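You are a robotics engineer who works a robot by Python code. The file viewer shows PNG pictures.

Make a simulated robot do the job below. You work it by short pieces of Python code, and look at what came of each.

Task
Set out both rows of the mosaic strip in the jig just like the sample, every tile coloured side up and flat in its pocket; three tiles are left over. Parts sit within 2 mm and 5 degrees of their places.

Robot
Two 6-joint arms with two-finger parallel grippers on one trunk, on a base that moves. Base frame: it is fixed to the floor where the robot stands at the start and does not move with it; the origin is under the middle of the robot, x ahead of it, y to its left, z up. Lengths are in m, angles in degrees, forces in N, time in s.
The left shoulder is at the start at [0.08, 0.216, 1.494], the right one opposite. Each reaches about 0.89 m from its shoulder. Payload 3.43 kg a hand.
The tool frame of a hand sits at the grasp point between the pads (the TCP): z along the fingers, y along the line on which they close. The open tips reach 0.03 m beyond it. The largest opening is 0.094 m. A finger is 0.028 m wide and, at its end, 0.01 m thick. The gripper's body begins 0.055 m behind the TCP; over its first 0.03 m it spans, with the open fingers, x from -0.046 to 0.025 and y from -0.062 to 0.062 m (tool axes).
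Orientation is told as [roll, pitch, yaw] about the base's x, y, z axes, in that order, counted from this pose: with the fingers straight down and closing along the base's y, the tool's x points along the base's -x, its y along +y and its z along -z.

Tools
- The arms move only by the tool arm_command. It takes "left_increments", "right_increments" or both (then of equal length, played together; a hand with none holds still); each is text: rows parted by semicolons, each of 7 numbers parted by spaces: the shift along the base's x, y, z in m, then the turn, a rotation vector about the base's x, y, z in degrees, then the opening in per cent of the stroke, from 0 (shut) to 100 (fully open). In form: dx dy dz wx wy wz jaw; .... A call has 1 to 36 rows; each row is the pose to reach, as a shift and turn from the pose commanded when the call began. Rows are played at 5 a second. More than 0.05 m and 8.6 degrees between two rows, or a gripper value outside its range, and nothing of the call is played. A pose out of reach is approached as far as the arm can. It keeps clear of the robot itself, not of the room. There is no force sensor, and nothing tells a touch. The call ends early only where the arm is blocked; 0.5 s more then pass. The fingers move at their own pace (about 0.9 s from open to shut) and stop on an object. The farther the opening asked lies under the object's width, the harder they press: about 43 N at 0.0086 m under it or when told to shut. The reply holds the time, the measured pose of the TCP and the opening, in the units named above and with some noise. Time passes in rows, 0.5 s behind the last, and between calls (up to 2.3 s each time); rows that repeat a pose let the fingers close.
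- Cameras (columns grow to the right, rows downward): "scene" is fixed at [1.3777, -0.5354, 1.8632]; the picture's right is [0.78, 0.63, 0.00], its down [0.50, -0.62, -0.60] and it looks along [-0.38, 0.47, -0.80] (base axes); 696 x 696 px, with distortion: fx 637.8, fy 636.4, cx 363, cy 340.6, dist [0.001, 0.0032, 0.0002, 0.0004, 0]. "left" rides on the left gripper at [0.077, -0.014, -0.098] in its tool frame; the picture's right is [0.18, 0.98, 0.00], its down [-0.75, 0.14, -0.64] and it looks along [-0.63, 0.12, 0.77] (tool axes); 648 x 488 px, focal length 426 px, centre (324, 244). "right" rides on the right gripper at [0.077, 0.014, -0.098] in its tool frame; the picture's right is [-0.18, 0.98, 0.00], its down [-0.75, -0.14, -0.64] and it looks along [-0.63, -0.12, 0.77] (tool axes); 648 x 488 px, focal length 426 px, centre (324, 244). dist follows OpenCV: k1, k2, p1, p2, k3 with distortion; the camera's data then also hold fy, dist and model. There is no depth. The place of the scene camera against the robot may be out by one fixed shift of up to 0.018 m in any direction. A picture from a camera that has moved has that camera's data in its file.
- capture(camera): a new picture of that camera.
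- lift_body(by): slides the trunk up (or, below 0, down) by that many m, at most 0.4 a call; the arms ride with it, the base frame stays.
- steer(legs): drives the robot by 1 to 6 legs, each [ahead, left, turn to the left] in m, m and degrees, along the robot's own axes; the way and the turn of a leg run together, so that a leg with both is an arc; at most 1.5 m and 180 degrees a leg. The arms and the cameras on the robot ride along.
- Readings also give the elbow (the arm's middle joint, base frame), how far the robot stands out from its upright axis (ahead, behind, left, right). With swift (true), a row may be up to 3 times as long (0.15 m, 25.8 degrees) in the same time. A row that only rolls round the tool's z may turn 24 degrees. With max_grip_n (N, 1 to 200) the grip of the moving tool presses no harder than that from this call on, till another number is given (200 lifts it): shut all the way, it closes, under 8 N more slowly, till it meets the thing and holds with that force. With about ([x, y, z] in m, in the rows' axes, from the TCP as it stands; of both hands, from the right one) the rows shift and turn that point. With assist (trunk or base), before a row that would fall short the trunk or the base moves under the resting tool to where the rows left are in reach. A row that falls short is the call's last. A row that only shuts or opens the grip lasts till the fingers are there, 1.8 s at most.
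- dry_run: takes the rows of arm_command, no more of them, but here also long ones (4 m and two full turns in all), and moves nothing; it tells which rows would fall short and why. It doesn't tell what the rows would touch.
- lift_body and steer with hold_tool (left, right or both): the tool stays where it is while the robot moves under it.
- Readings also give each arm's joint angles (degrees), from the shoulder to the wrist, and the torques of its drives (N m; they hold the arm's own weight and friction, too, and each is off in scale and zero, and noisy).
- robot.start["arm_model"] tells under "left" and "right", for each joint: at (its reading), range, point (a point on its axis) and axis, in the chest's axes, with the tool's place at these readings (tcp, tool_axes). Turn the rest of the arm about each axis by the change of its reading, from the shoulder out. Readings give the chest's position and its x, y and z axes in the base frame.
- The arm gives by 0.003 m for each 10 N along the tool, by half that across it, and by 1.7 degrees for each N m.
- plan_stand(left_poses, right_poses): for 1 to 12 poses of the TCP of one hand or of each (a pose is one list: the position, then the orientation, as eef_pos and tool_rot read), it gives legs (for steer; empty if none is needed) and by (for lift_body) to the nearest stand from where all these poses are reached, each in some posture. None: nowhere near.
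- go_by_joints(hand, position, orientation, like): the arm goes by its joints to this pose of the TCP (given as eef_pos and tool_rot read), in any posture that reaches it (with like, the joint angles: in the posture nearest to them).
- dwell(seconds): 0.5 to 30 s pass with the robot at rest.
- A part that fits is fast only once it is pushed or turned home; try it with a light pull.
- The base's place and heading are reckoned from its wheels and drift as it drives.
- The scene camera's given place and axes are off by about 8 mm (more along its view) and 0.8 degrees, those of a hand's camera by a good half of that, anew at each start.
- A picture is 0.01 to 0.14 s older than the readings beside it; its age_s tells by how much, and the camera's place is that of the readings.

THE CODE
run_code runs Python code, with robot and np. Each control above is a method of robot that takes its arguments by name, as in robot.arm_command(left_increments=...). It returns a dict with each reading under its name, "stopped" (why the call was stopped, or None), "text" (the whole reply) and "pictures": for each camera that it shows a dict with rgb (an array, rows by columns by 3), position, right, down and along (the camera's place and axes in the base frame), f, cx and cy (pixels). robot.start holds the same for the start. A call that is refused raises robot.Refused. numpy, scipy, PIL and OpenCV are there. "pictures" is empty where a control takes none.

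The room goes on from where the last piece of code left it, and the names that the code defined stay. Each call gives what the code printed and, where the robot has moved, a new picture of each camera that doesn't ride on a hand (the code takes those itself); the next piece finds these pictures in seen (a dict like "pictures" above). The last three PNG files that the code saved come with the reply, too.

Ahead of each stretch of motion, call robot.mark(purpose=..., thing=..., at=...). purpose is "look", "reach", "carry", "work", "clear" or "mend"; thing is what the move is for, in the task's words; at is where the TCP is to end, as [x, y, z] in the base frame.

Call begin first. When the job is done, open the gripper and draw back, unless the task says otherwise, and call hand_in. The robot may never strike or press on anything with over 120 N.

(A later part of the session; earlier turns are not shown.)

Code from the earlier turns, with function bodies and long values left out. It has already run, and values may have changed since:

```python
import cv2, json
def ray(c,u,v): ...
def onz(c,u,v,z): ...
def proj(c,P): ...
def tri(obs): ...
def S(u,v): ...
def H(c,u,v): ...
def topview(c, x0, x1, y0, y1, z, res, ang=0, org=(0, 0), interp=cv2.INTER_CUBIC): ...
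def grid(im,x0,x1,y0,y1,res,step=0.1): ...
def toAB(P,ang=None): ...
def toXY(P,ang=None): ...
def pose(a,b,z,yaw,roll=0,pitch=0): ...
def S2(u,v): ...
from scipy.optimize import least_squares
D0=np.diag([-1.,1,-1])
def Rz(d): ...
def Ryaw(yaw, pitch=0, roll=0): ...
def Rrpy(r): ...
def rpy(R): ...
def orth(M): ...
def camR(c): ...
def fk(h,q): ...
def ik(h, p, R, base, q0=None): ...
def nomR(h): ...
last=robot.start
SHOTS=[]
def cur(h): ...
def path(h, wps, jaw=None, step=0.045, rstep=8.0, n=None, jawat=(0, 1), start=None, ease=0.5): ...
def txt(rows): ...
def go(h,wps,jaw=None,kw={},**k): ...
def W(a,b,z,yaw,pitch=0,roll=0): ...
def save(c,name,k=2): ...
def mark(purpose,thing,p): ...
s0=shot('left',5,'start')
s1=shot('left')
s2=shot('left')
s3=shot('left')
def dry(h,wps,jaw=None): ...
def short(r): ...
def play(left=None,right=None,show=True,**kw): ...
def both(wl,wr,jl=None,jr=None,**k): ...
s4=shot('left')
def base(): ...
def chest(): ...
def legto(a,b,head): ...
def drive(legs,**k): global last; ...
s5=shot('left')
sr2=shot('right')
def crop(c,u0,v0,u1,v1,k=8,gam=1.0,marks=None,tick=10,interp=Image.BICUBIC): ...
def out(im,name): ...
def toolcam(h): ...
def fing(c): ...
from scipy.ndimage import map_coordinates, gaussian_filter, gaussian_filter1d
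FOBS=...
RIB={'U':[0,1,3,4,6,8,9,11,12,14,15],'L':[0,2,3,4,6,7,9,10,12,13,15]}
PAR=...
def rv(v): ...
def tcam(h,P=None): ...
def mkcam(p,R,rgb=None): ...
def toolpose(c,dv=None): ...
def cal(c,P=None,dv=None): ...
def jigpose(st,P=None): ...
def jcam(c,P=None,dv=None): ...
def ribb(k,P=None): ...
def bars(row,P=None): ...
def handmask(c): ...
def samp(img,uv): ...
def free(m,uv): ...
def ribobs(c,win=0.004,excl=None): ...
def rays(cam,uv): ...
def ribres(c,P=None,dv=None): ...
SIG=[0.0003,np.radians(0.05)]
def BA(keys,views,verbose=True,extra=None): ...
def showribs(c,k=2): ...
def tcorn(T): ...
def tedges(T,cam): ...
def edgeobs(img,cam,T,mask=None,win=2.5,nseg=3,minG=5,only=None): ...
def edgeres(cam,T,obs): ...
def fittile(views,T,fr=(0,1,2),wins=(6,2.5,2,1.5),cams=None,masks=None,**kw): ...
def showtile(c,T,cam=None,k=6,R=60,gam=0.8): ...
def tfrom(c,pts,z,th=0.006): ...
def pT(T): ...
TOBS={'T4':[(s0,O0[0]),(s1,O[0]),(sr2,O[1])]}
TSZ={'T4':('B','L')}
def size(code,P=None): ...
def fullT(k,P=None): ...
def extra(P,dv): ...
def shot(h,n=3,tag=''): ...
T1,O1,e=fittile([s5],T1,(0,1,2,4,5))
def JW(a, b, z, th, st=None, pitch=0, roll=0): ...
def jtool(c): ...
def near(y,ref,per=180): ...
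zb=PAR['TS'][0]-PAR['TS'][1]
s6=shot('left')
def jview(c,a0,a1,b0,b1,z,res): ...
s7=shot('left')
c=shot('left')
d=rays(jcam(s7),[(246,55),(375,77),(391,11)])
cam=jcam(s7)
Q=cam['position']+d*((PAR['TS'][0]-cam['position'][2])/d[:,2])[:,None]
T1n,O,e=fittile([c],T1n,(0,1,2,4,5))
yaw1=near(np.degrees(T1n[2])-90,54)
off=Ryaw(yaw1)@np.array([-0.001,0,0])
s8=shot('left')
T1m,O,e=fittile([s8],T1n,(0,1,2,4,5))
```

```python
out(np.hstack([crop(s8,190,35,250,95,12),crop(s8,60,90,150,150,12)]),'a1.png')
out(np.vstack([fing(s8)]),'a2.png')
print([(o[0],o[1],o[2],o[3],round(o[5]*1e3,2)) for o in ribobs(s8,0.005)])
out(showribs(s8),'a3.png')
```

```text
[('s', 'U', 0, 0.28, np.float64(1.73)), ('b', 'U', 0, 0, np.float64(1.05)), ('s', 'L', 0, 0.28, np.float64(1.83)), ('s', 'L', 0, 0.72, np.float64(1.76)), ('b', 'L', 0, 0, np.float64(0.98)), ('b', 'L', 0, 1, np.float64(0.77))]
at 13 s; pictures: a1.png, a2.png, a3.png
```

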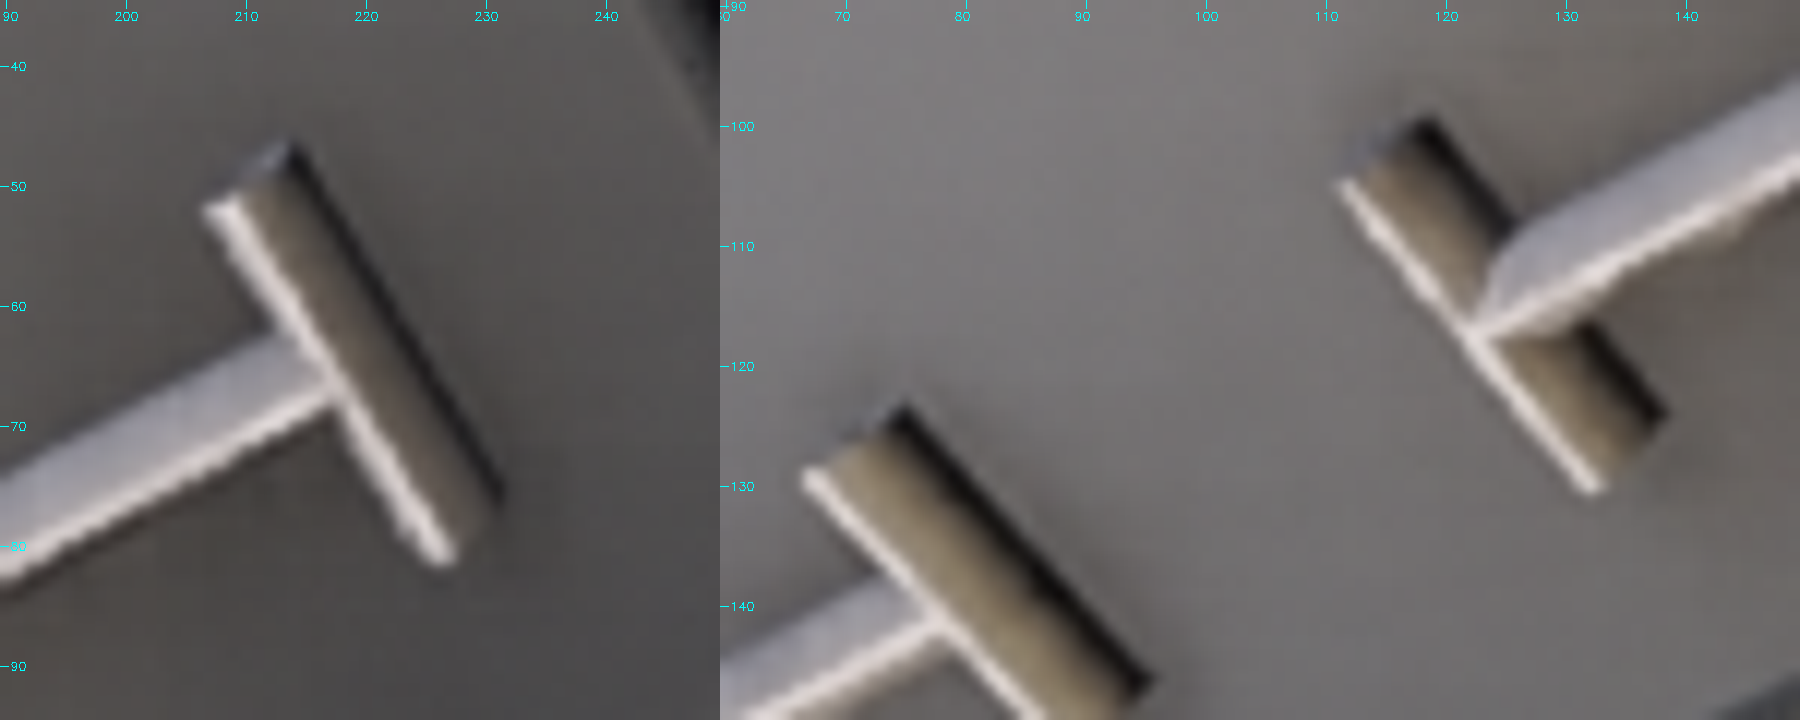

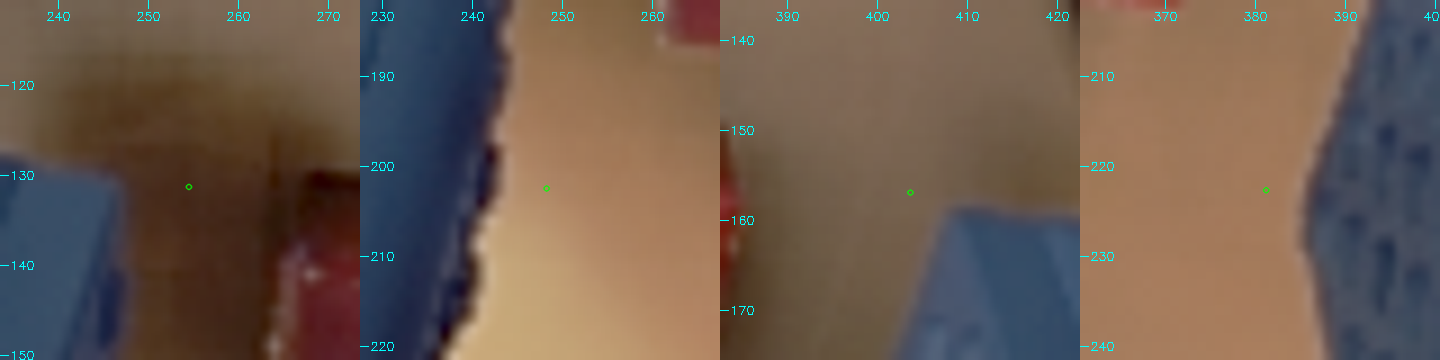

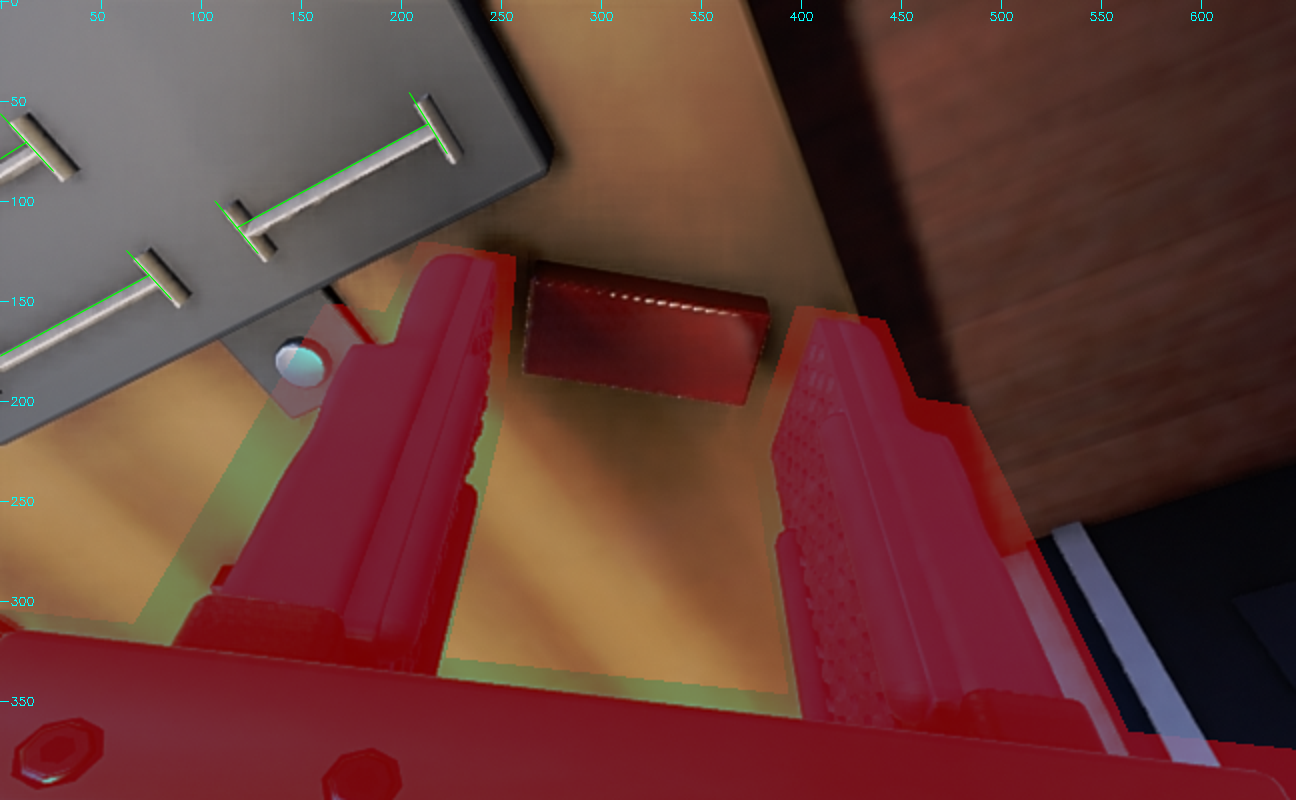

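```python
import inspect
def ribobs(c,win=0.004,excl=None,maxinc=58):
    cam=jcam(c);g=c['rgb'].astype(float).mean(2);m=handmask(c)
    if excl is not None: m=m|excl
    obs=[];t=np.arange(-win,win+1e-9,0.00005);C=cam['position']
    def meas(ctr,along,across,half,z):
        s=np.linspace(-half,half,21);Pn=ctr+s[:,None,None]*along+t[None,:,None]*across;Pn[...,2]=z
        if ((Pn[0,0]-C)@cam['along'])<0.02: return None
        uv=proj(cam,Pn)
        if not free(m,uv): return None
        pr=gaussian_filter1d(samp(g,uv).mean(0),1.5);bg=np.percentile(pr,25);i=pr.argmax()
        if pr[i]-bg<30: return None
        th=bg+0.8*(pr[i]-bg);l=i;r=i
        while l>0 and pr[l]>th:l-=1
        while r<len(t)-1 and pr[r]>th:r+=1
        if l==0 or r==len(t)-1: return None
        tl=np.interp(th,pr[l:l+2],t[l:l+2]);tr=np.interp(th,pr[r-1:r+1][::-1],t[r-1:r+1][::-1])
        q=ctr+across*(tl+tr)/2;q[2]=z
        return proj(cam,q),tr-tl
    A=np.array([1.,0,0]);B=np.array([0,1.,0])
    for row in 'UL':
        a0,a1=bars(row)
        for k in RIB[row]:
            b=ribb(k)
            if np.degrees(np.arctan2(np.hypot(C[0]-a0,C[1]-b),C[2]))>maxinc: continue
            for f in (0.28,0.72):
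                r=meas(np.array([a0+(a1-a0)*f,b,0]),A,B,(a1-a0)*0.16,0)
                if r: obs.append(('s',row,k,f,r[0],r[1]))
            for e,a in enumerate((a0,a1)):
                rs=[meas(np.array([a,b+s*0.0026,0]),B,A,0.0008,PAR['jig'][5]) for s in(-1,1)]
                if all(rs): obs.append(('b',row,k,e,(rs[0][0]+rs[1][0])/2,(rs[0][1]+rs[1][1])/2))
    c['rib']=obs;return obs
FOBS+=[('left',0.0498,-1,1,247,130.7),('left',0.0498,1,1,408,158.4),('left',0.0498,1,-1,385,225.3)]
# average the two pose readings
for c in SHOTS:
    if 'pt0' not in c: c['pt0']=c['pt'].copy()
    c['pt']=(c['pt0']+np.array(c['read'][c['hand']+'_eef_pos']))/2
print(cur('right')[0],last['right_eef_pos'],sr2['pt0'])
TSZ['T1']=('B','N');TSZ['T2']=('B','N')
PAR['T1']=T1m[:3].copy()
T2=tfrom(s6,[(26.5,40.5),(80,40.5),(118,150),(73,150)],PAR['TS'][0],PAR['TS'][1]);print(pT(T2))
T2=np.r_[T2[:2],T2[2]+np.pi/2,T2[3],size('B'),size('N'),T2[6]];T2,O2,e=fittile([s6],T2);print(pT(T2),e);PAR['T2']=T2[:3].copy()
TOBS['T2']=[(s6,O2[0])]
for c in (s5,s7):
    t,o,e=fittile([c],T2);print(pT(t),e,len(o[0]));TOBS['T2'].append((c,o[0]))
TOBS['T1']=[(s7,fittile([s7],T1n)[1][0]),(s8,fittile([s8],T1m,only=lambda lv,i,j:True)[1][0])]
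SIG[:]=[0.0006,np.radians(0.07)]
V=[s0,s1,s2,s3,s4,sr2,s5,s6,s7,s8]
for it in range(2):
    for c in (s1,s2,s3,s4,sr2,s8): ribobs(c,0.005 if it==0 else 0.004)
    BA(['HEl','HEr','fw','jig','J0','J1','T4','T1','T2','TS'],V,it==1,extra=extra)
print(extra(PAR,{}).std(),jtool(s8)[0],size('B'),size('N'),size('L'))
out(np.hstack([showtile(s6,fullT('T2'),R=80,k=5),showtile(s8,fullT('T1'),R=80,k=5)]),'a1.png');out(showribs(s8),'a2.png')
```

```text
[0.5427 0.2713 0.992 ] [0.5433, 0.2717, 0.9944] [0.5443 0.2724 0.9919]
a 62.8 b 254.4 th 153.95 ztop -7.21 size 18.25 x 41.19 x 6.65
a 62.8 b 254.4 th 243.91 ztop -7.21 size 41.63 x 19.27 x 6.65 0.6097167484862941
a 61.6 b 254.6 th 245.28 ztop -7.21 size 41.63 x 19.27 x 6.65 0.36322458752609327 10
a 61.7 b 254.4 th 243.89 ztop -7.21 size 41.63 x 19.27 x 6.65 0.214978774668828 5
HEl [-1.04  1.35  4.06  4.46 -3.78  3.16] +- [0.41 0.32 0.54 1.85 1.72 1.43]
HEr [ 1.04  4.97 -0.28 -3.72  2.12 -1.95] +- [0.44 0.37 0.58 2.23 2.23 1.49]
fw [13.89  1.15] +- [0.09 0.16]
jig [ 22.49   8.95  53.8   -8.95 -43.89   0.35] +- [0.03 0.04 0.15 0.04 0.12 0.44]
J0 [463.91   8.11 836.4   -0.11   0.18   1.25] +- [0.4  0.42 0.71 0.99 1.01 1.61]
J1 [467.59  -1.11 835.94  -0.19   0.06  -7.21] +- [0.44 0.43 0.69 0.91 1.   1.38]
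T4 [  84.97 -260.51 1098.78] +- [0.21 0.35 6.06]
T1 [ -53.37  216.13 2516.43] +- [0.32 0.31 5.19]
T2 [  62.63  252.89 4260.33] +- [0.59 0.41 5.88]
TS [-7.32  7.23  3.52] +- [0.28 0.15 0.1 ]
finger rms 0.55
0 left 0 rms px None [ 0.22 -0.16 -0.1   0.07 -0.1   0.1 ]
2 left 24 rms px 0.07 [ 0.82 -0.38  0.65 -0.24 -0.46  0.09]
3 left 40 rms px 0.07 [-0.09 -0.37 -0.57 -0.04  0.2  -0.62]
4 left 39 rms px 0.07 [-0.62  1.   -0.35  0.53  0.19  0.26]
5 left 6 rms px 0.1 [-0.26  0.11  0.06  0.02  0.12  0.25]
8 right 37 rms px 0.11 [-0.11  0.07  0.04 -0.04  0.13  0.02]
7 left 0 rms px None [ 0.79  0.35  0.18  0.32 -0.57 -0.14]
9 left 0 rms px None [-0.14 -0.09 -0.58  0.02  0.15  0.17]
11 left 0 rms px None [ 0.18 -0.29  0.42 -0.35 -0.09  0.24]
13 left 6 rms px 0.07 [-0.68 -0.03  0.24  0.44  0.12 -0.12]
0.8490876832787432 [-0.0537  0.2155  0.0301] 0.041453459065620576 0.018967411471383953 0.031425560921986145
at 13 s; pictures: a1.png, a2.png
```

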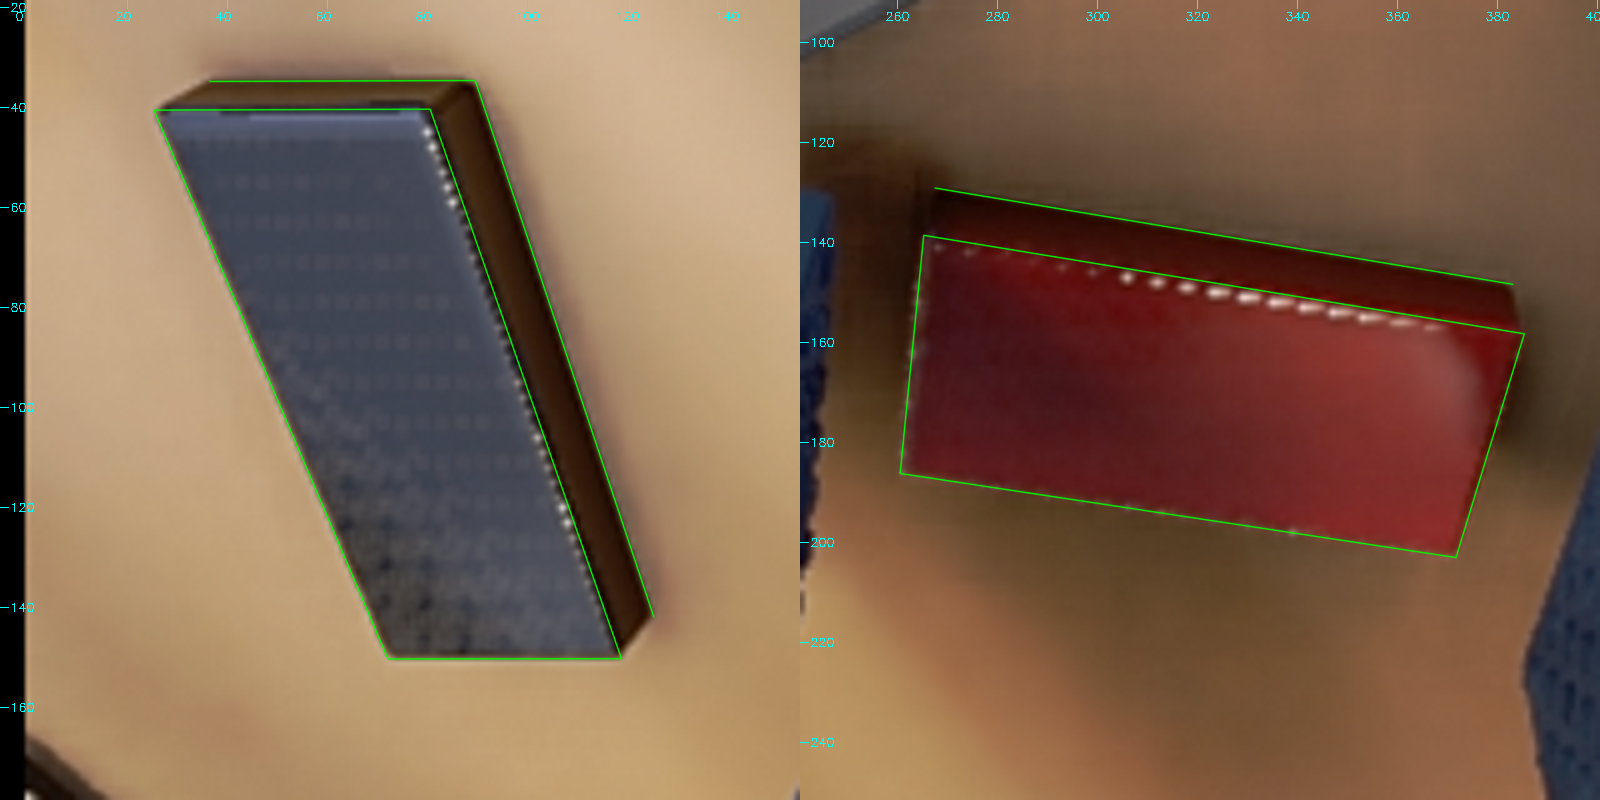

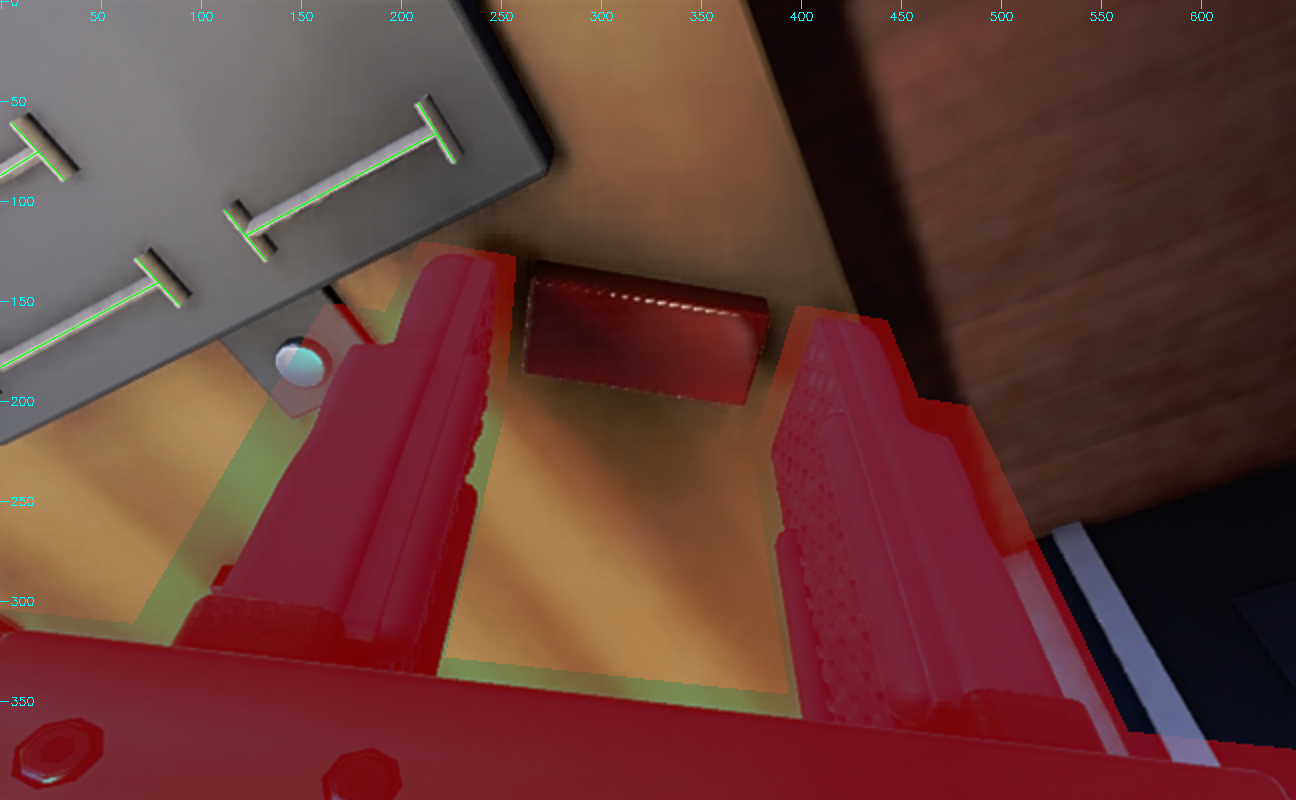

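```python
_shot2=shot
def shot(h,n=3,tag=''):
    c=_shot2(h,n,tag);c['pt0']=c['pt'].copy();c['pt']=(c['pt0']+np.array(c['read'][h+'_eef_pos']))/2;return c
LOG=[]
def ZB(): return PAR['TS'][0]-PAR['TS'][1]
def grip(h,c,T,yaw,tip=0.003,offx=0,force=15,pitch=0,n=2):
    off=Ryaw(yaw)@np.array([offx,0,0])
    rows=path(h,[JW(T[0]+off[0],T[1]+off[1],T[3]-T[6]+0.03+tip,yaw,pitch=pitch)],start=toolpose(c),n=n)
    print('inc',rows[-1]);e=rows[-1].copy();e[6]=0
    LOG.append((h,c['id'],rows[-1].copy()))
    return play(**{h:np.r_[rows,[e]]},max_grip_n=force)
T=fullT('T1');grip('left',s8,T,near(np.degrees(T[2])-90,54))
s9=shot('left');save(s9,'a1.png');print(jtool(s9)[0])
```

```text
inc [-0.0004  0.0006 -0.0117  0.1601 -0.1702  0.2296 53.    ]
left 3 rows ab [0.4165 0.217  0.8547] rpy [ -0.29  -0.   107.09] open 0.0413 read-cam [ 0.0006 -0.0012 -0.0004] chest z 1.4934 t 14.9
[-0.053   0.2171  0.0186]
at 15 s; pictures: scene, a1.png
```

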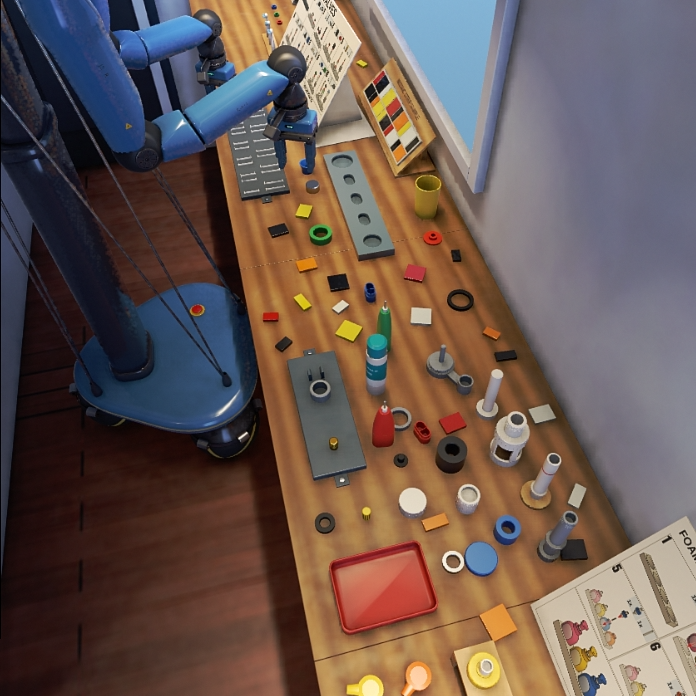

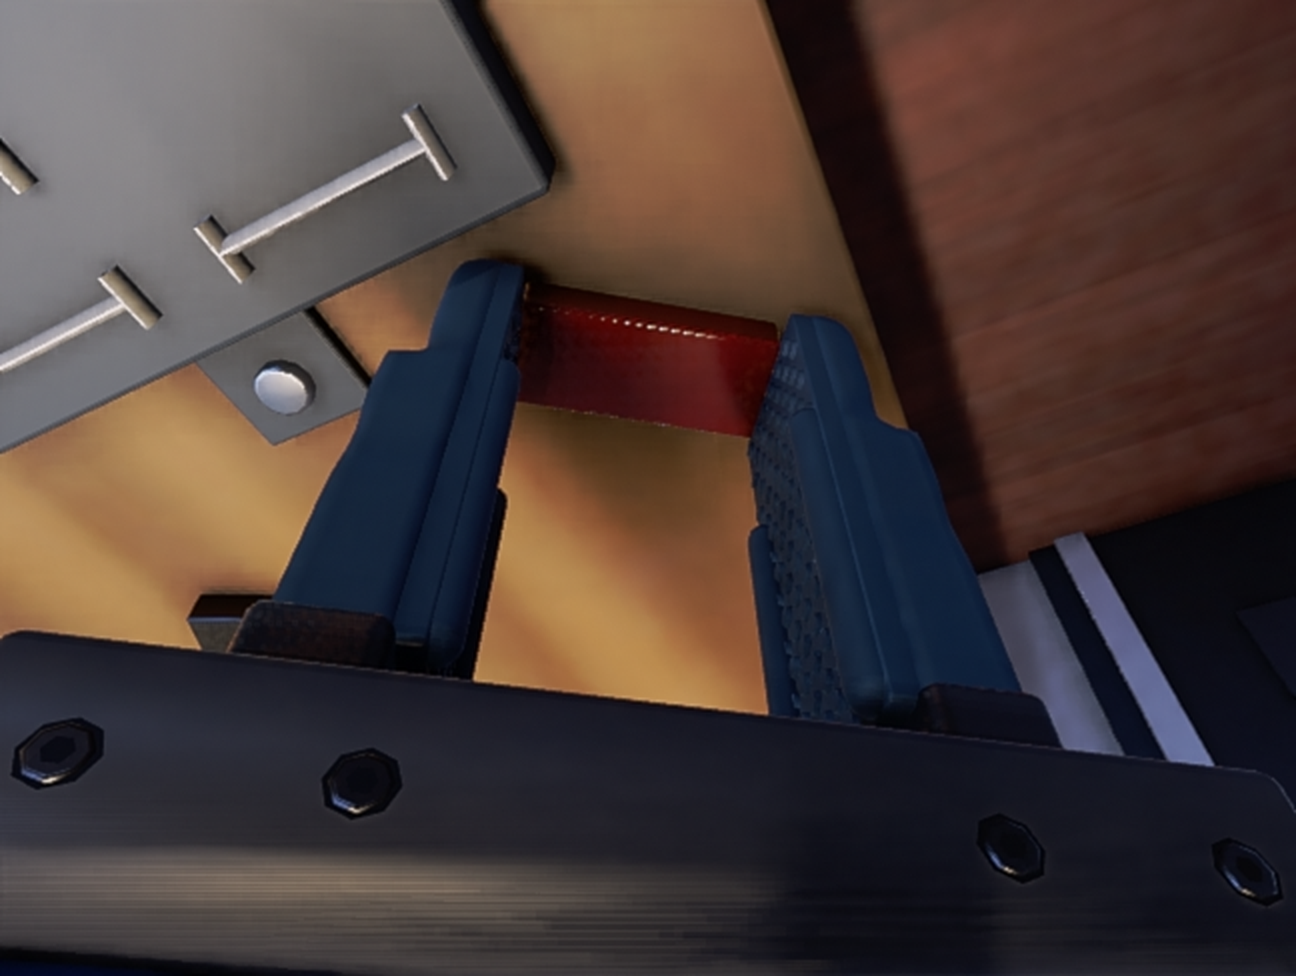

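```python
def locate(c,excl=None,tiles=(),wins=(0.005,0.003),sig=(0.002,np.radians(0.1)),verbose=True):
    # refine this picture's hand pose against the ribs (and known tile edges)
    for w in wins:
        ribobs(c,w,excl)
        def f(d):
            r=[ribres(c,None,d)/0.25,d[:3]/sig[0],d[3:]/sig[1]]
            for T,o in tiles:
                if o: r.append(edgeres(jcam(c,None,d),T,o)/0.5)
            return np.concatenate(r)
        s=least_squares(f,c['dv'],loss='soft_l1',f_scale=1.5,x_scale=1e-3);c['dv']=s.x
    sd=np.sqrt(np.diag(np.linalg.inv(s.jac.T@s.jac)));p,R=jtool(c)
    if verbose: print('locate',c['id'],'n',sum(o[0]=='s' for o in c['rib']),sum(o[0]=='b' for o in c['rib']),'rms',np.sqrt((ribres(c)**2).mean()).round(2) if c['rib'] else None,'dv',(c['dv']*1e3).round(2),'sd',(sd[:3]*1e3).round(2),'tool',(p*1e3).round(2),rpy(R).round(2))
    return p,R
def hcam(c):
    # camera in the 'hand frame': origin TCP, axes as the base's when rpy=0 (z up along the fingers reversed)
    t,R=tcam(c['hand']);return mkcam(D0@t,D0@R,c['rgb'])
def fmask(c):
    h=c['hand'];t,R=tcam(h);tc=mkcam(t,R);o=c['read'][h+'_opening']/2;m=np.zeros((488,648),np.uint8)
    for s in(-1,1):
        q=proj(tc,np.array([[x,y,z] for x in(-.014,.014) for y in(s*(o-.0005),s*(o+.012)) for z in(-.055,.030)]))
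        cv2.fillConvexPoly(m,cv2.convexHull(np.round(q).astype(np.int32)),1)
    return m>0
def inhand(c,H,fr=(0,2),wins=(5,2.5,1.5)):
    # H: tile in the hand frame (x,y,theta,ztop,sx,sy,thick); only the edges across the fingers are seen
    H,O,e=fittile([c],H,fr,wins,cams=[hcam(c)],masks=[fmask(c)],nseg=5,only=lambda lv,i,j:i in(0,2),minG=2.5)
    return H,O[0],e
def heldmask(c,H):
    m=np.zeros((488,648),np.uint8);q=proj(hcam(c),np.vstack(tcorn(H)));cv2.fillConvexPoly(m,cv2.convexHull(np.round(q).astype(np.int32)),1)
    return cv2.dilate(m,np.ones((7,7),np.uint8))>0
def pocket(row,i):
    k=RIB[row];a0,a1=bars(row);return np.array([(a0+a1)/2,ribb((k[i-1]+k[i])/2)])
p,R=locate(s9)
Hh=np.array([0,0,0,PAR['TS'][0]-p[2],size('N'),size('B'),PAR['TS'][1]])
Hh,o,e=inhand(s9,Hh);print(pT(Hh),e,len(o),'tip above bench',p[2]-0.03-ZB())
print(edgeres(hcam(s9),Hh,o).round(2),[x[:2] for x in o])
out(showtile(s9,Hh,hcam(s9),R=90,k=6,gam=0.6),'a1.png')
HELD={'left':Hh}
def placepose(h,row,i,yaw,dz):
    # TCP pose that puts the held tile's bottom dz above the ridge tops, centred on the pocket
    H=HELD[h];y=yaw-np.degrees(H[2]);q=pocket(row,i)-Rz(y)[:2,:2]@H[:2]
    return JW(q[0],q[1],dz-(H[3]-H[6]),y)
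mark('carry','narrow red tile',placepose('left','U',1,90,-0.003)[0])
y0=rpy(R)[2];tgt=placepose('left','U',1,90,0.005)
go('left',[JW(p[0],p[1],p[2]+0.028,y0+2),JW(0.02,0.167,0.052,86),tgt],start=toolpose(s9))
s10=shot('left');save(s10,'a2.png')
```

```text
locate 14 n 3 3 rms 0.08 dv [ 0.81  0.43 -0.66 -0.14  0.13  0.08] sd [0.07 0.16 0.28] tool [-52.13 216.69  17.95] [-0.28 -0.01 54.41]
a -1.1 b 0.0 th 0.23 ztop -25.27 size 18.97 x 41.45 x 7.23 0.6897749998022521 15 tip above bench 0.002497739396039228
[ 0.2   0.66  0.68  0.99  0.86  0.92  0.85  1.    1.02 -0.83 -0.23 -0.04  0.04  0.21  0.32] [(0, 0), (0, 0), (0, 0), (0, 0), (0, 0), (0, 2), (0, 2), (0, 2), (0, 2), (0, 2), (1, 2), (1, 2), (1, 2), (1, 2), (1, 2)]
left 6 rows ab [0.4993 0.1572 0.8739] rpy [  0.36   0.06 142.53] open 0.0413 read-cam [ 0.001   0.0001 -0.    ] chest z 1.4933 t 16.7
at 17 s; pictures: scene, a1.png, a2.png
```

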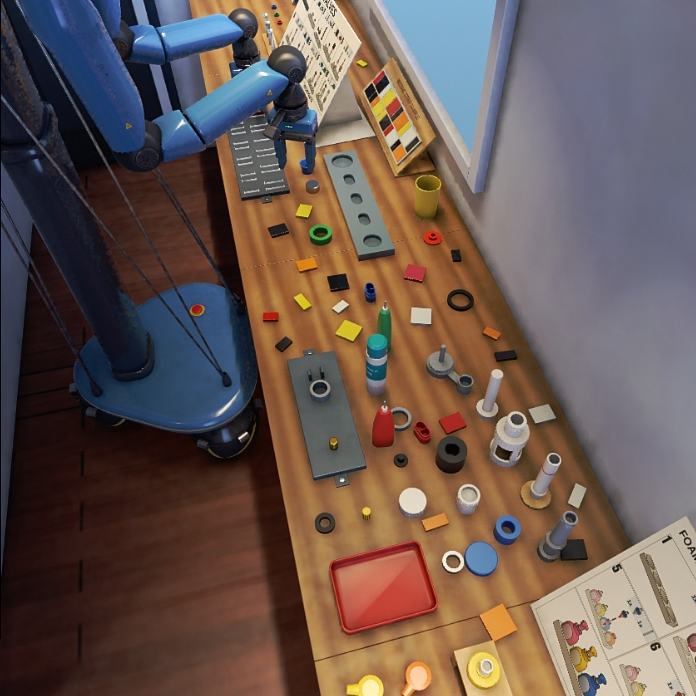

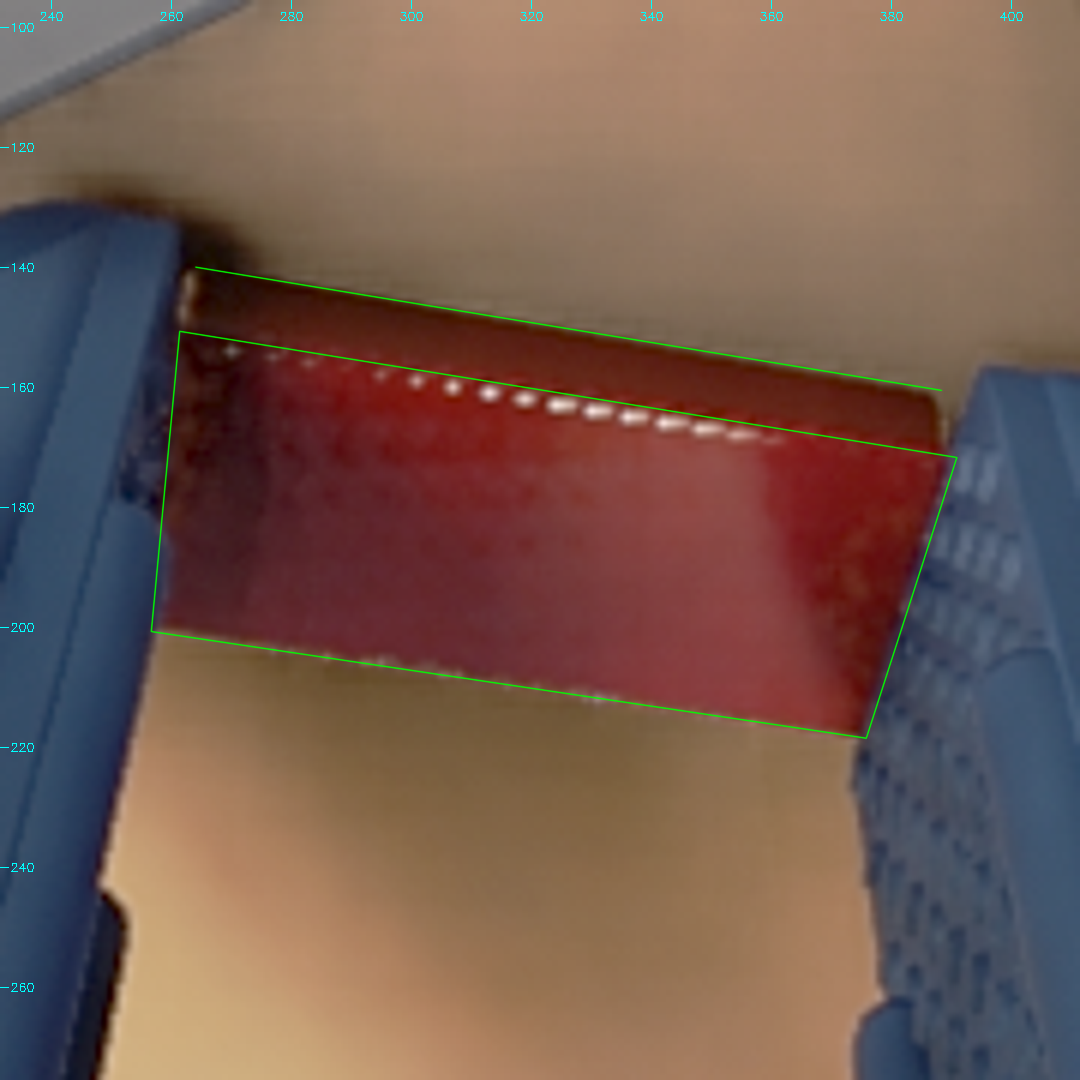

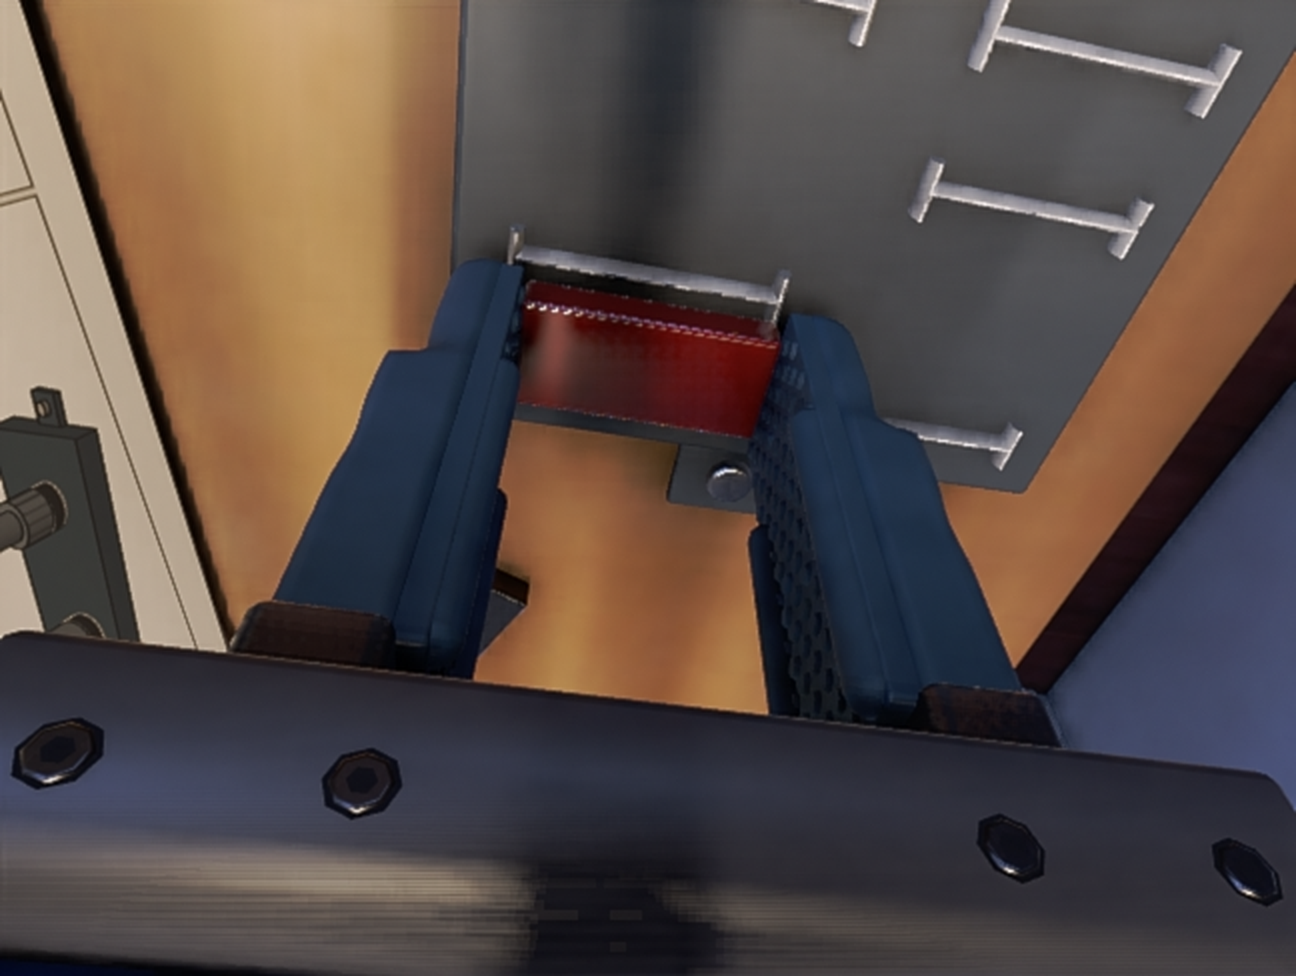

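```python
def inhand(c,H,fr=(0,2,4),wins=(5,2.5,1.5)):
    H2,O,e=fittile([c],H,fr,wins,cams=[hcam(c)],masks=[fmask(c)],nseg=5,only=lambda lv,i,j:(lv,i) in((0,0),(1,2)),minG=2.5)
    return H2,O[0],e
for c in (s9,s10):
    H2,o,e=inhand(c,Hh);print(pT(H2),round(e,2),len(o))
p,R=locate(s10,heldmask(s10,Hh));print(ribres(s10).round(2))
for c in (s9,s10): c['keep']=1
V=[s0,s1,s2,s3,s4,sr2,s5,s6,s7,s8,s9,s10]
BA(['HEl','HEr','fw','jig','J0','J1','T4','T1','T2','TS'],V,extra=extra)
p,R=locate(s10,heldmask(s10,Hh))
Hh[3]=PAR['TS'][0]-jtool(s9)[0][2];Hh[4:]=size('N'),size('B'),PAR['TS'][1]
H2,o,e=inhand(s9,Hh);print(pT(H2),round(e,2),len(o));HELD['left']=H2
def heldj(c,H):
    p,R=jtool(c);Rh=R@D0;q=p+Rh@np.array([H[0],H[1],H[3]-H[6]]);return q,rpy(R)[2]+np.degrees(H[2])
q,y=heldj(s10,H2);print('tile bottom',q*1e3,y,'pocket',pocket('U',1)*1e3)
out(showribs(s10),'a1.png');out(showtile(s10,H2,hcam(s10),R=90,k=6,gam=0.6),'a2.png')
```

```text
a -1.3 b 0.0 th -0.25 ztop -25.27 size 18.66 x 41.45 x 7.23 0.1 10
a -1.1 b 0.0 th -0.46 ztop -25.27 size 19.18 x 41.45 x 7.23 0.71 10
locate 15 n 4 5 rms 0.13 dv [-0.03 -0.59 -0.46 -0.15  0.29  0.91] sd [0.18 0.1  0.31] tool [ 30.45 157.83  37.53] [ 0.37  0.05 89.89]
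[ 0.06  0.27  0.02  0.11 -0.12 -0.03 -0.22 -0.   -0.02]
HEl [-1.09  1.27  4.18  4.   -3.95  2.78] +- [0.38 0.27 0.52 1.6  1.6  1.22]
HEr [ 1.03  4.92 -0.21 -4.    1.84 -1.96] +- [0.43 0.36 0.56 2.19 2.19 1.42]
fw [13.88  1.12] +- [0.09 0.15]
jig [ 22.49   8.96  53.85  -8.96 -43.93   0.17] +- [0.03 0.04 0.13 0.04 0.11 0.41]
J0 [463.97   8.06 836.31  -0.08   0.12   1.64] +- [0.4  0.42 0.67 0.97 1.   1.44]
J1 [467.59  -0.94 836.05  -0.11   0.02  -7.3 ] +- [0.36 0.4  0.63 0.88 0.98 1.22]
T4 [  84.98 -260.57 1098.72] +- [0.21 0.34 6.07]
T1 [ -53.46  216.13 2516.68] +- [0.28 0.31 5.07]
T2 [  62.44  252.88 4260.61] +- [0.53 0.39 5.75]
TS [-7.31  7.23  3.56] +- [0.28 0.15 0.1 ]
finger rms 0.55
0 left 0 rms px None [ 0.25 -0.19 -0.09  0.03 -0.13  0.11]
2 left 24 rms px 0.08 [ 0.83 -0.37  0.72 -0.25 -0.39  0.09]
3 left 40 rms px 0.07 [-0.14 -0.35 -0.51 -0.08  0.22 -0.61]
4 left 39 rms px 0.07 [-0.67  1.02 -0.3   0.51  0.2   0.27]
5 left 6 rms px 0.1 [-0.21  0.1   0.04  0.01  0.08  0.26]
8 right 37 rms px 0.11 [-0.14  0.09  0.13 -0.04  0.15 -0.02]
7 left 0 rms px None [ 0.71  0.35  0.17  0.32 -0.53 -0.13]
9 left 0 rms px None [-0.24 -0.11 -0.48  0.05  0.16  0.16]
11 left 0 rms px None [ 0.02 -0.29  0.57 -0.34 -0.09  0.15]
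13 left 6 rms px 0.08 [-0.87  0.02  0.36  0.49  0.04 -0.18]
14 left 6 rms px 0.1 [ 0.56  0.36 -0.32 -0.14  0.16  0.01]
15 left 9 rms px 0.12 [-0.06 -0.42 -0.21  0.03  0.03  0.23]
locate 15 n 4 5 rms 0.11 dv [-0.14 -0.45 -0.34 -0.15  0.12  0.61] sd [0.18 0.1  0.3 ] tool [ 30.48 157.84  37.53] [ 0.37  0.06 89.88]
a -1.1 b 0.0 th -0.25 ztop -25.47 size 18.68 x 41.43 x 7.23 0.1 10
tile bottom [ 30.2736 156.6649   4.8279] 89.63427968260987 pocket [ 31.4061 157.4593]
at 17 s; pictures: a1.png, a2.png
```

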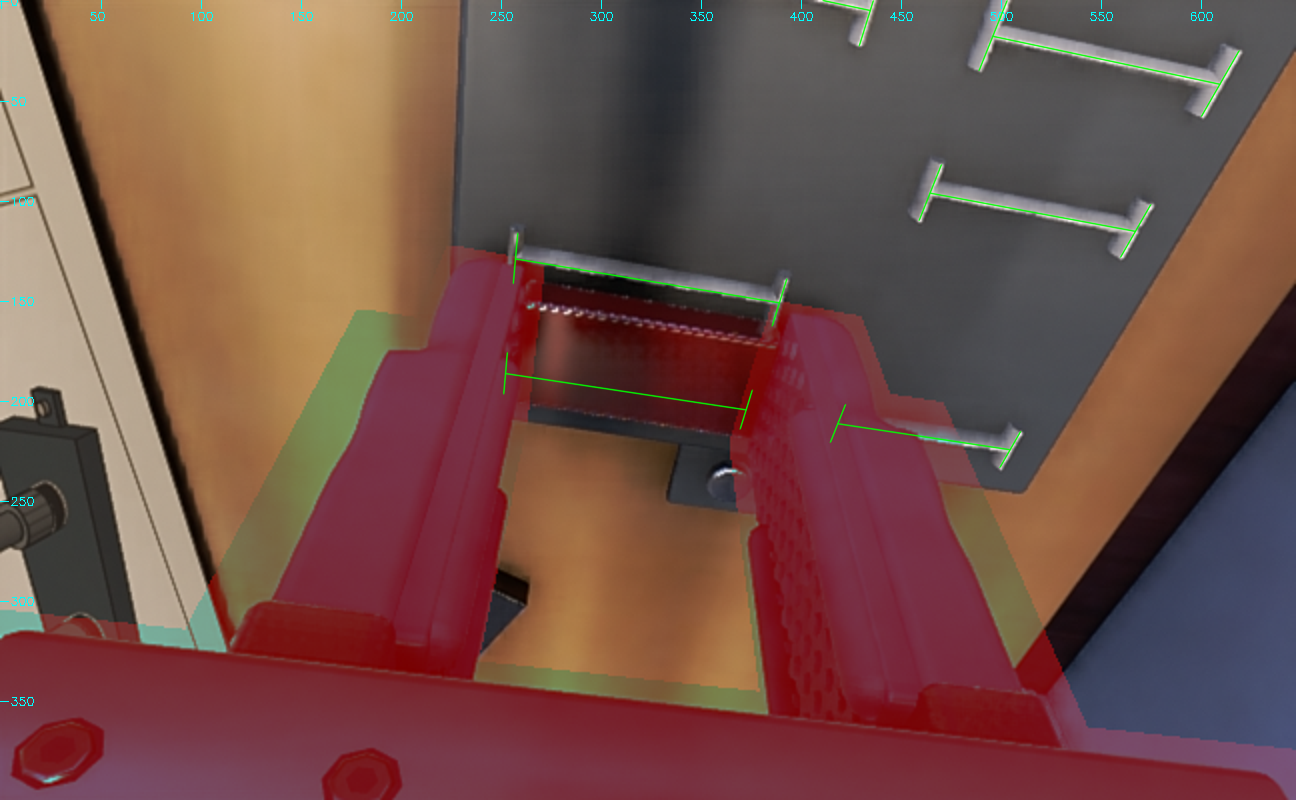

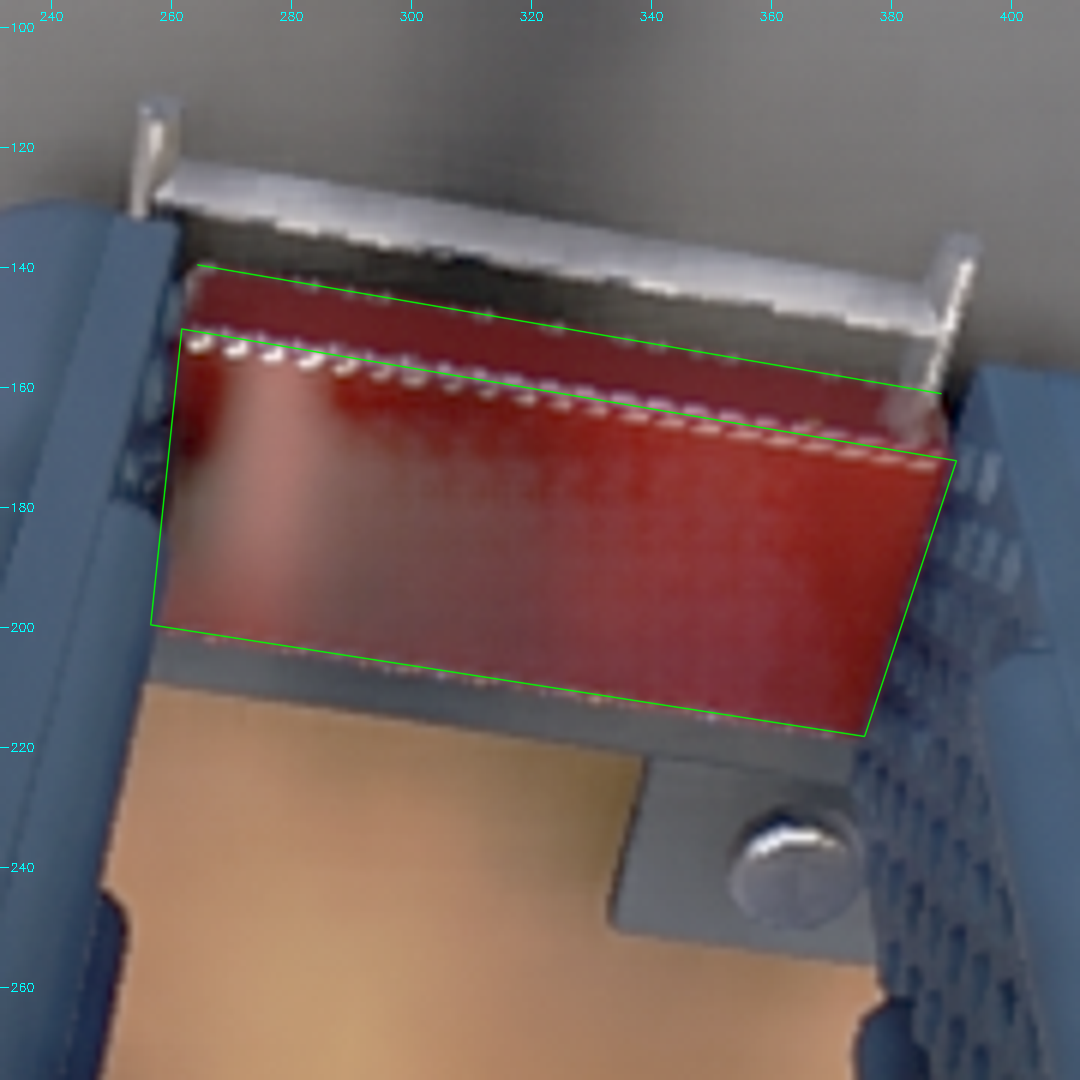

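```python
def lower(h,c,row,i,yaw,dz,n=2):
    rows=path(h,[placepose(h,row,i,yaw,dz)],start=toolpose(c),n=n)
    rows[:,:2]=rows[-1,:2];rows[:,3:6]=rows[-1,3:6]   # line up first, then sink
    print('inc',rows[-1]);return rows
play(left=lower('left',s10,'U',1,90,-0.0023))
s11=shot('left');p,R=locate(s11,heldmask(s11,HELD['left']))
q,y=heldj(s11,HELD['left']);print('tile bottom',q*1e3,y,'pocket',pocket('U',1)*1e3)
out(showtile(s11,HELD['left'],hcam(s11),R=90,k=6,gam=0.6),'a2.png')
```

```text
inc [-0.      0.0012 -0.0071  0.326  -0.1754  0.3659  0.    ]
left 2 rows ab [0.502  0.1575 0.8665] rpy [ -0.15   0.38 142.54] open 0.0413 read-cam [-0.0003 -0.0019 -0.0001] chest z 1.4933 t 17.6
locate 16 n 4 5 rms 0.08 dv [-1.02 -0.85  0.28  0.07  0.41  1.19] sd [0.17 0.09 0.28] tool [ 31.09 158.56  30.68] [-0.14  0.35 89.93]
tile bottom [ 31.1688 157.2233  -2.0126] 89.67989992493585 pocket [ 31.4061 157.4593]
at 18 s; pictures: scene, a2.png
```

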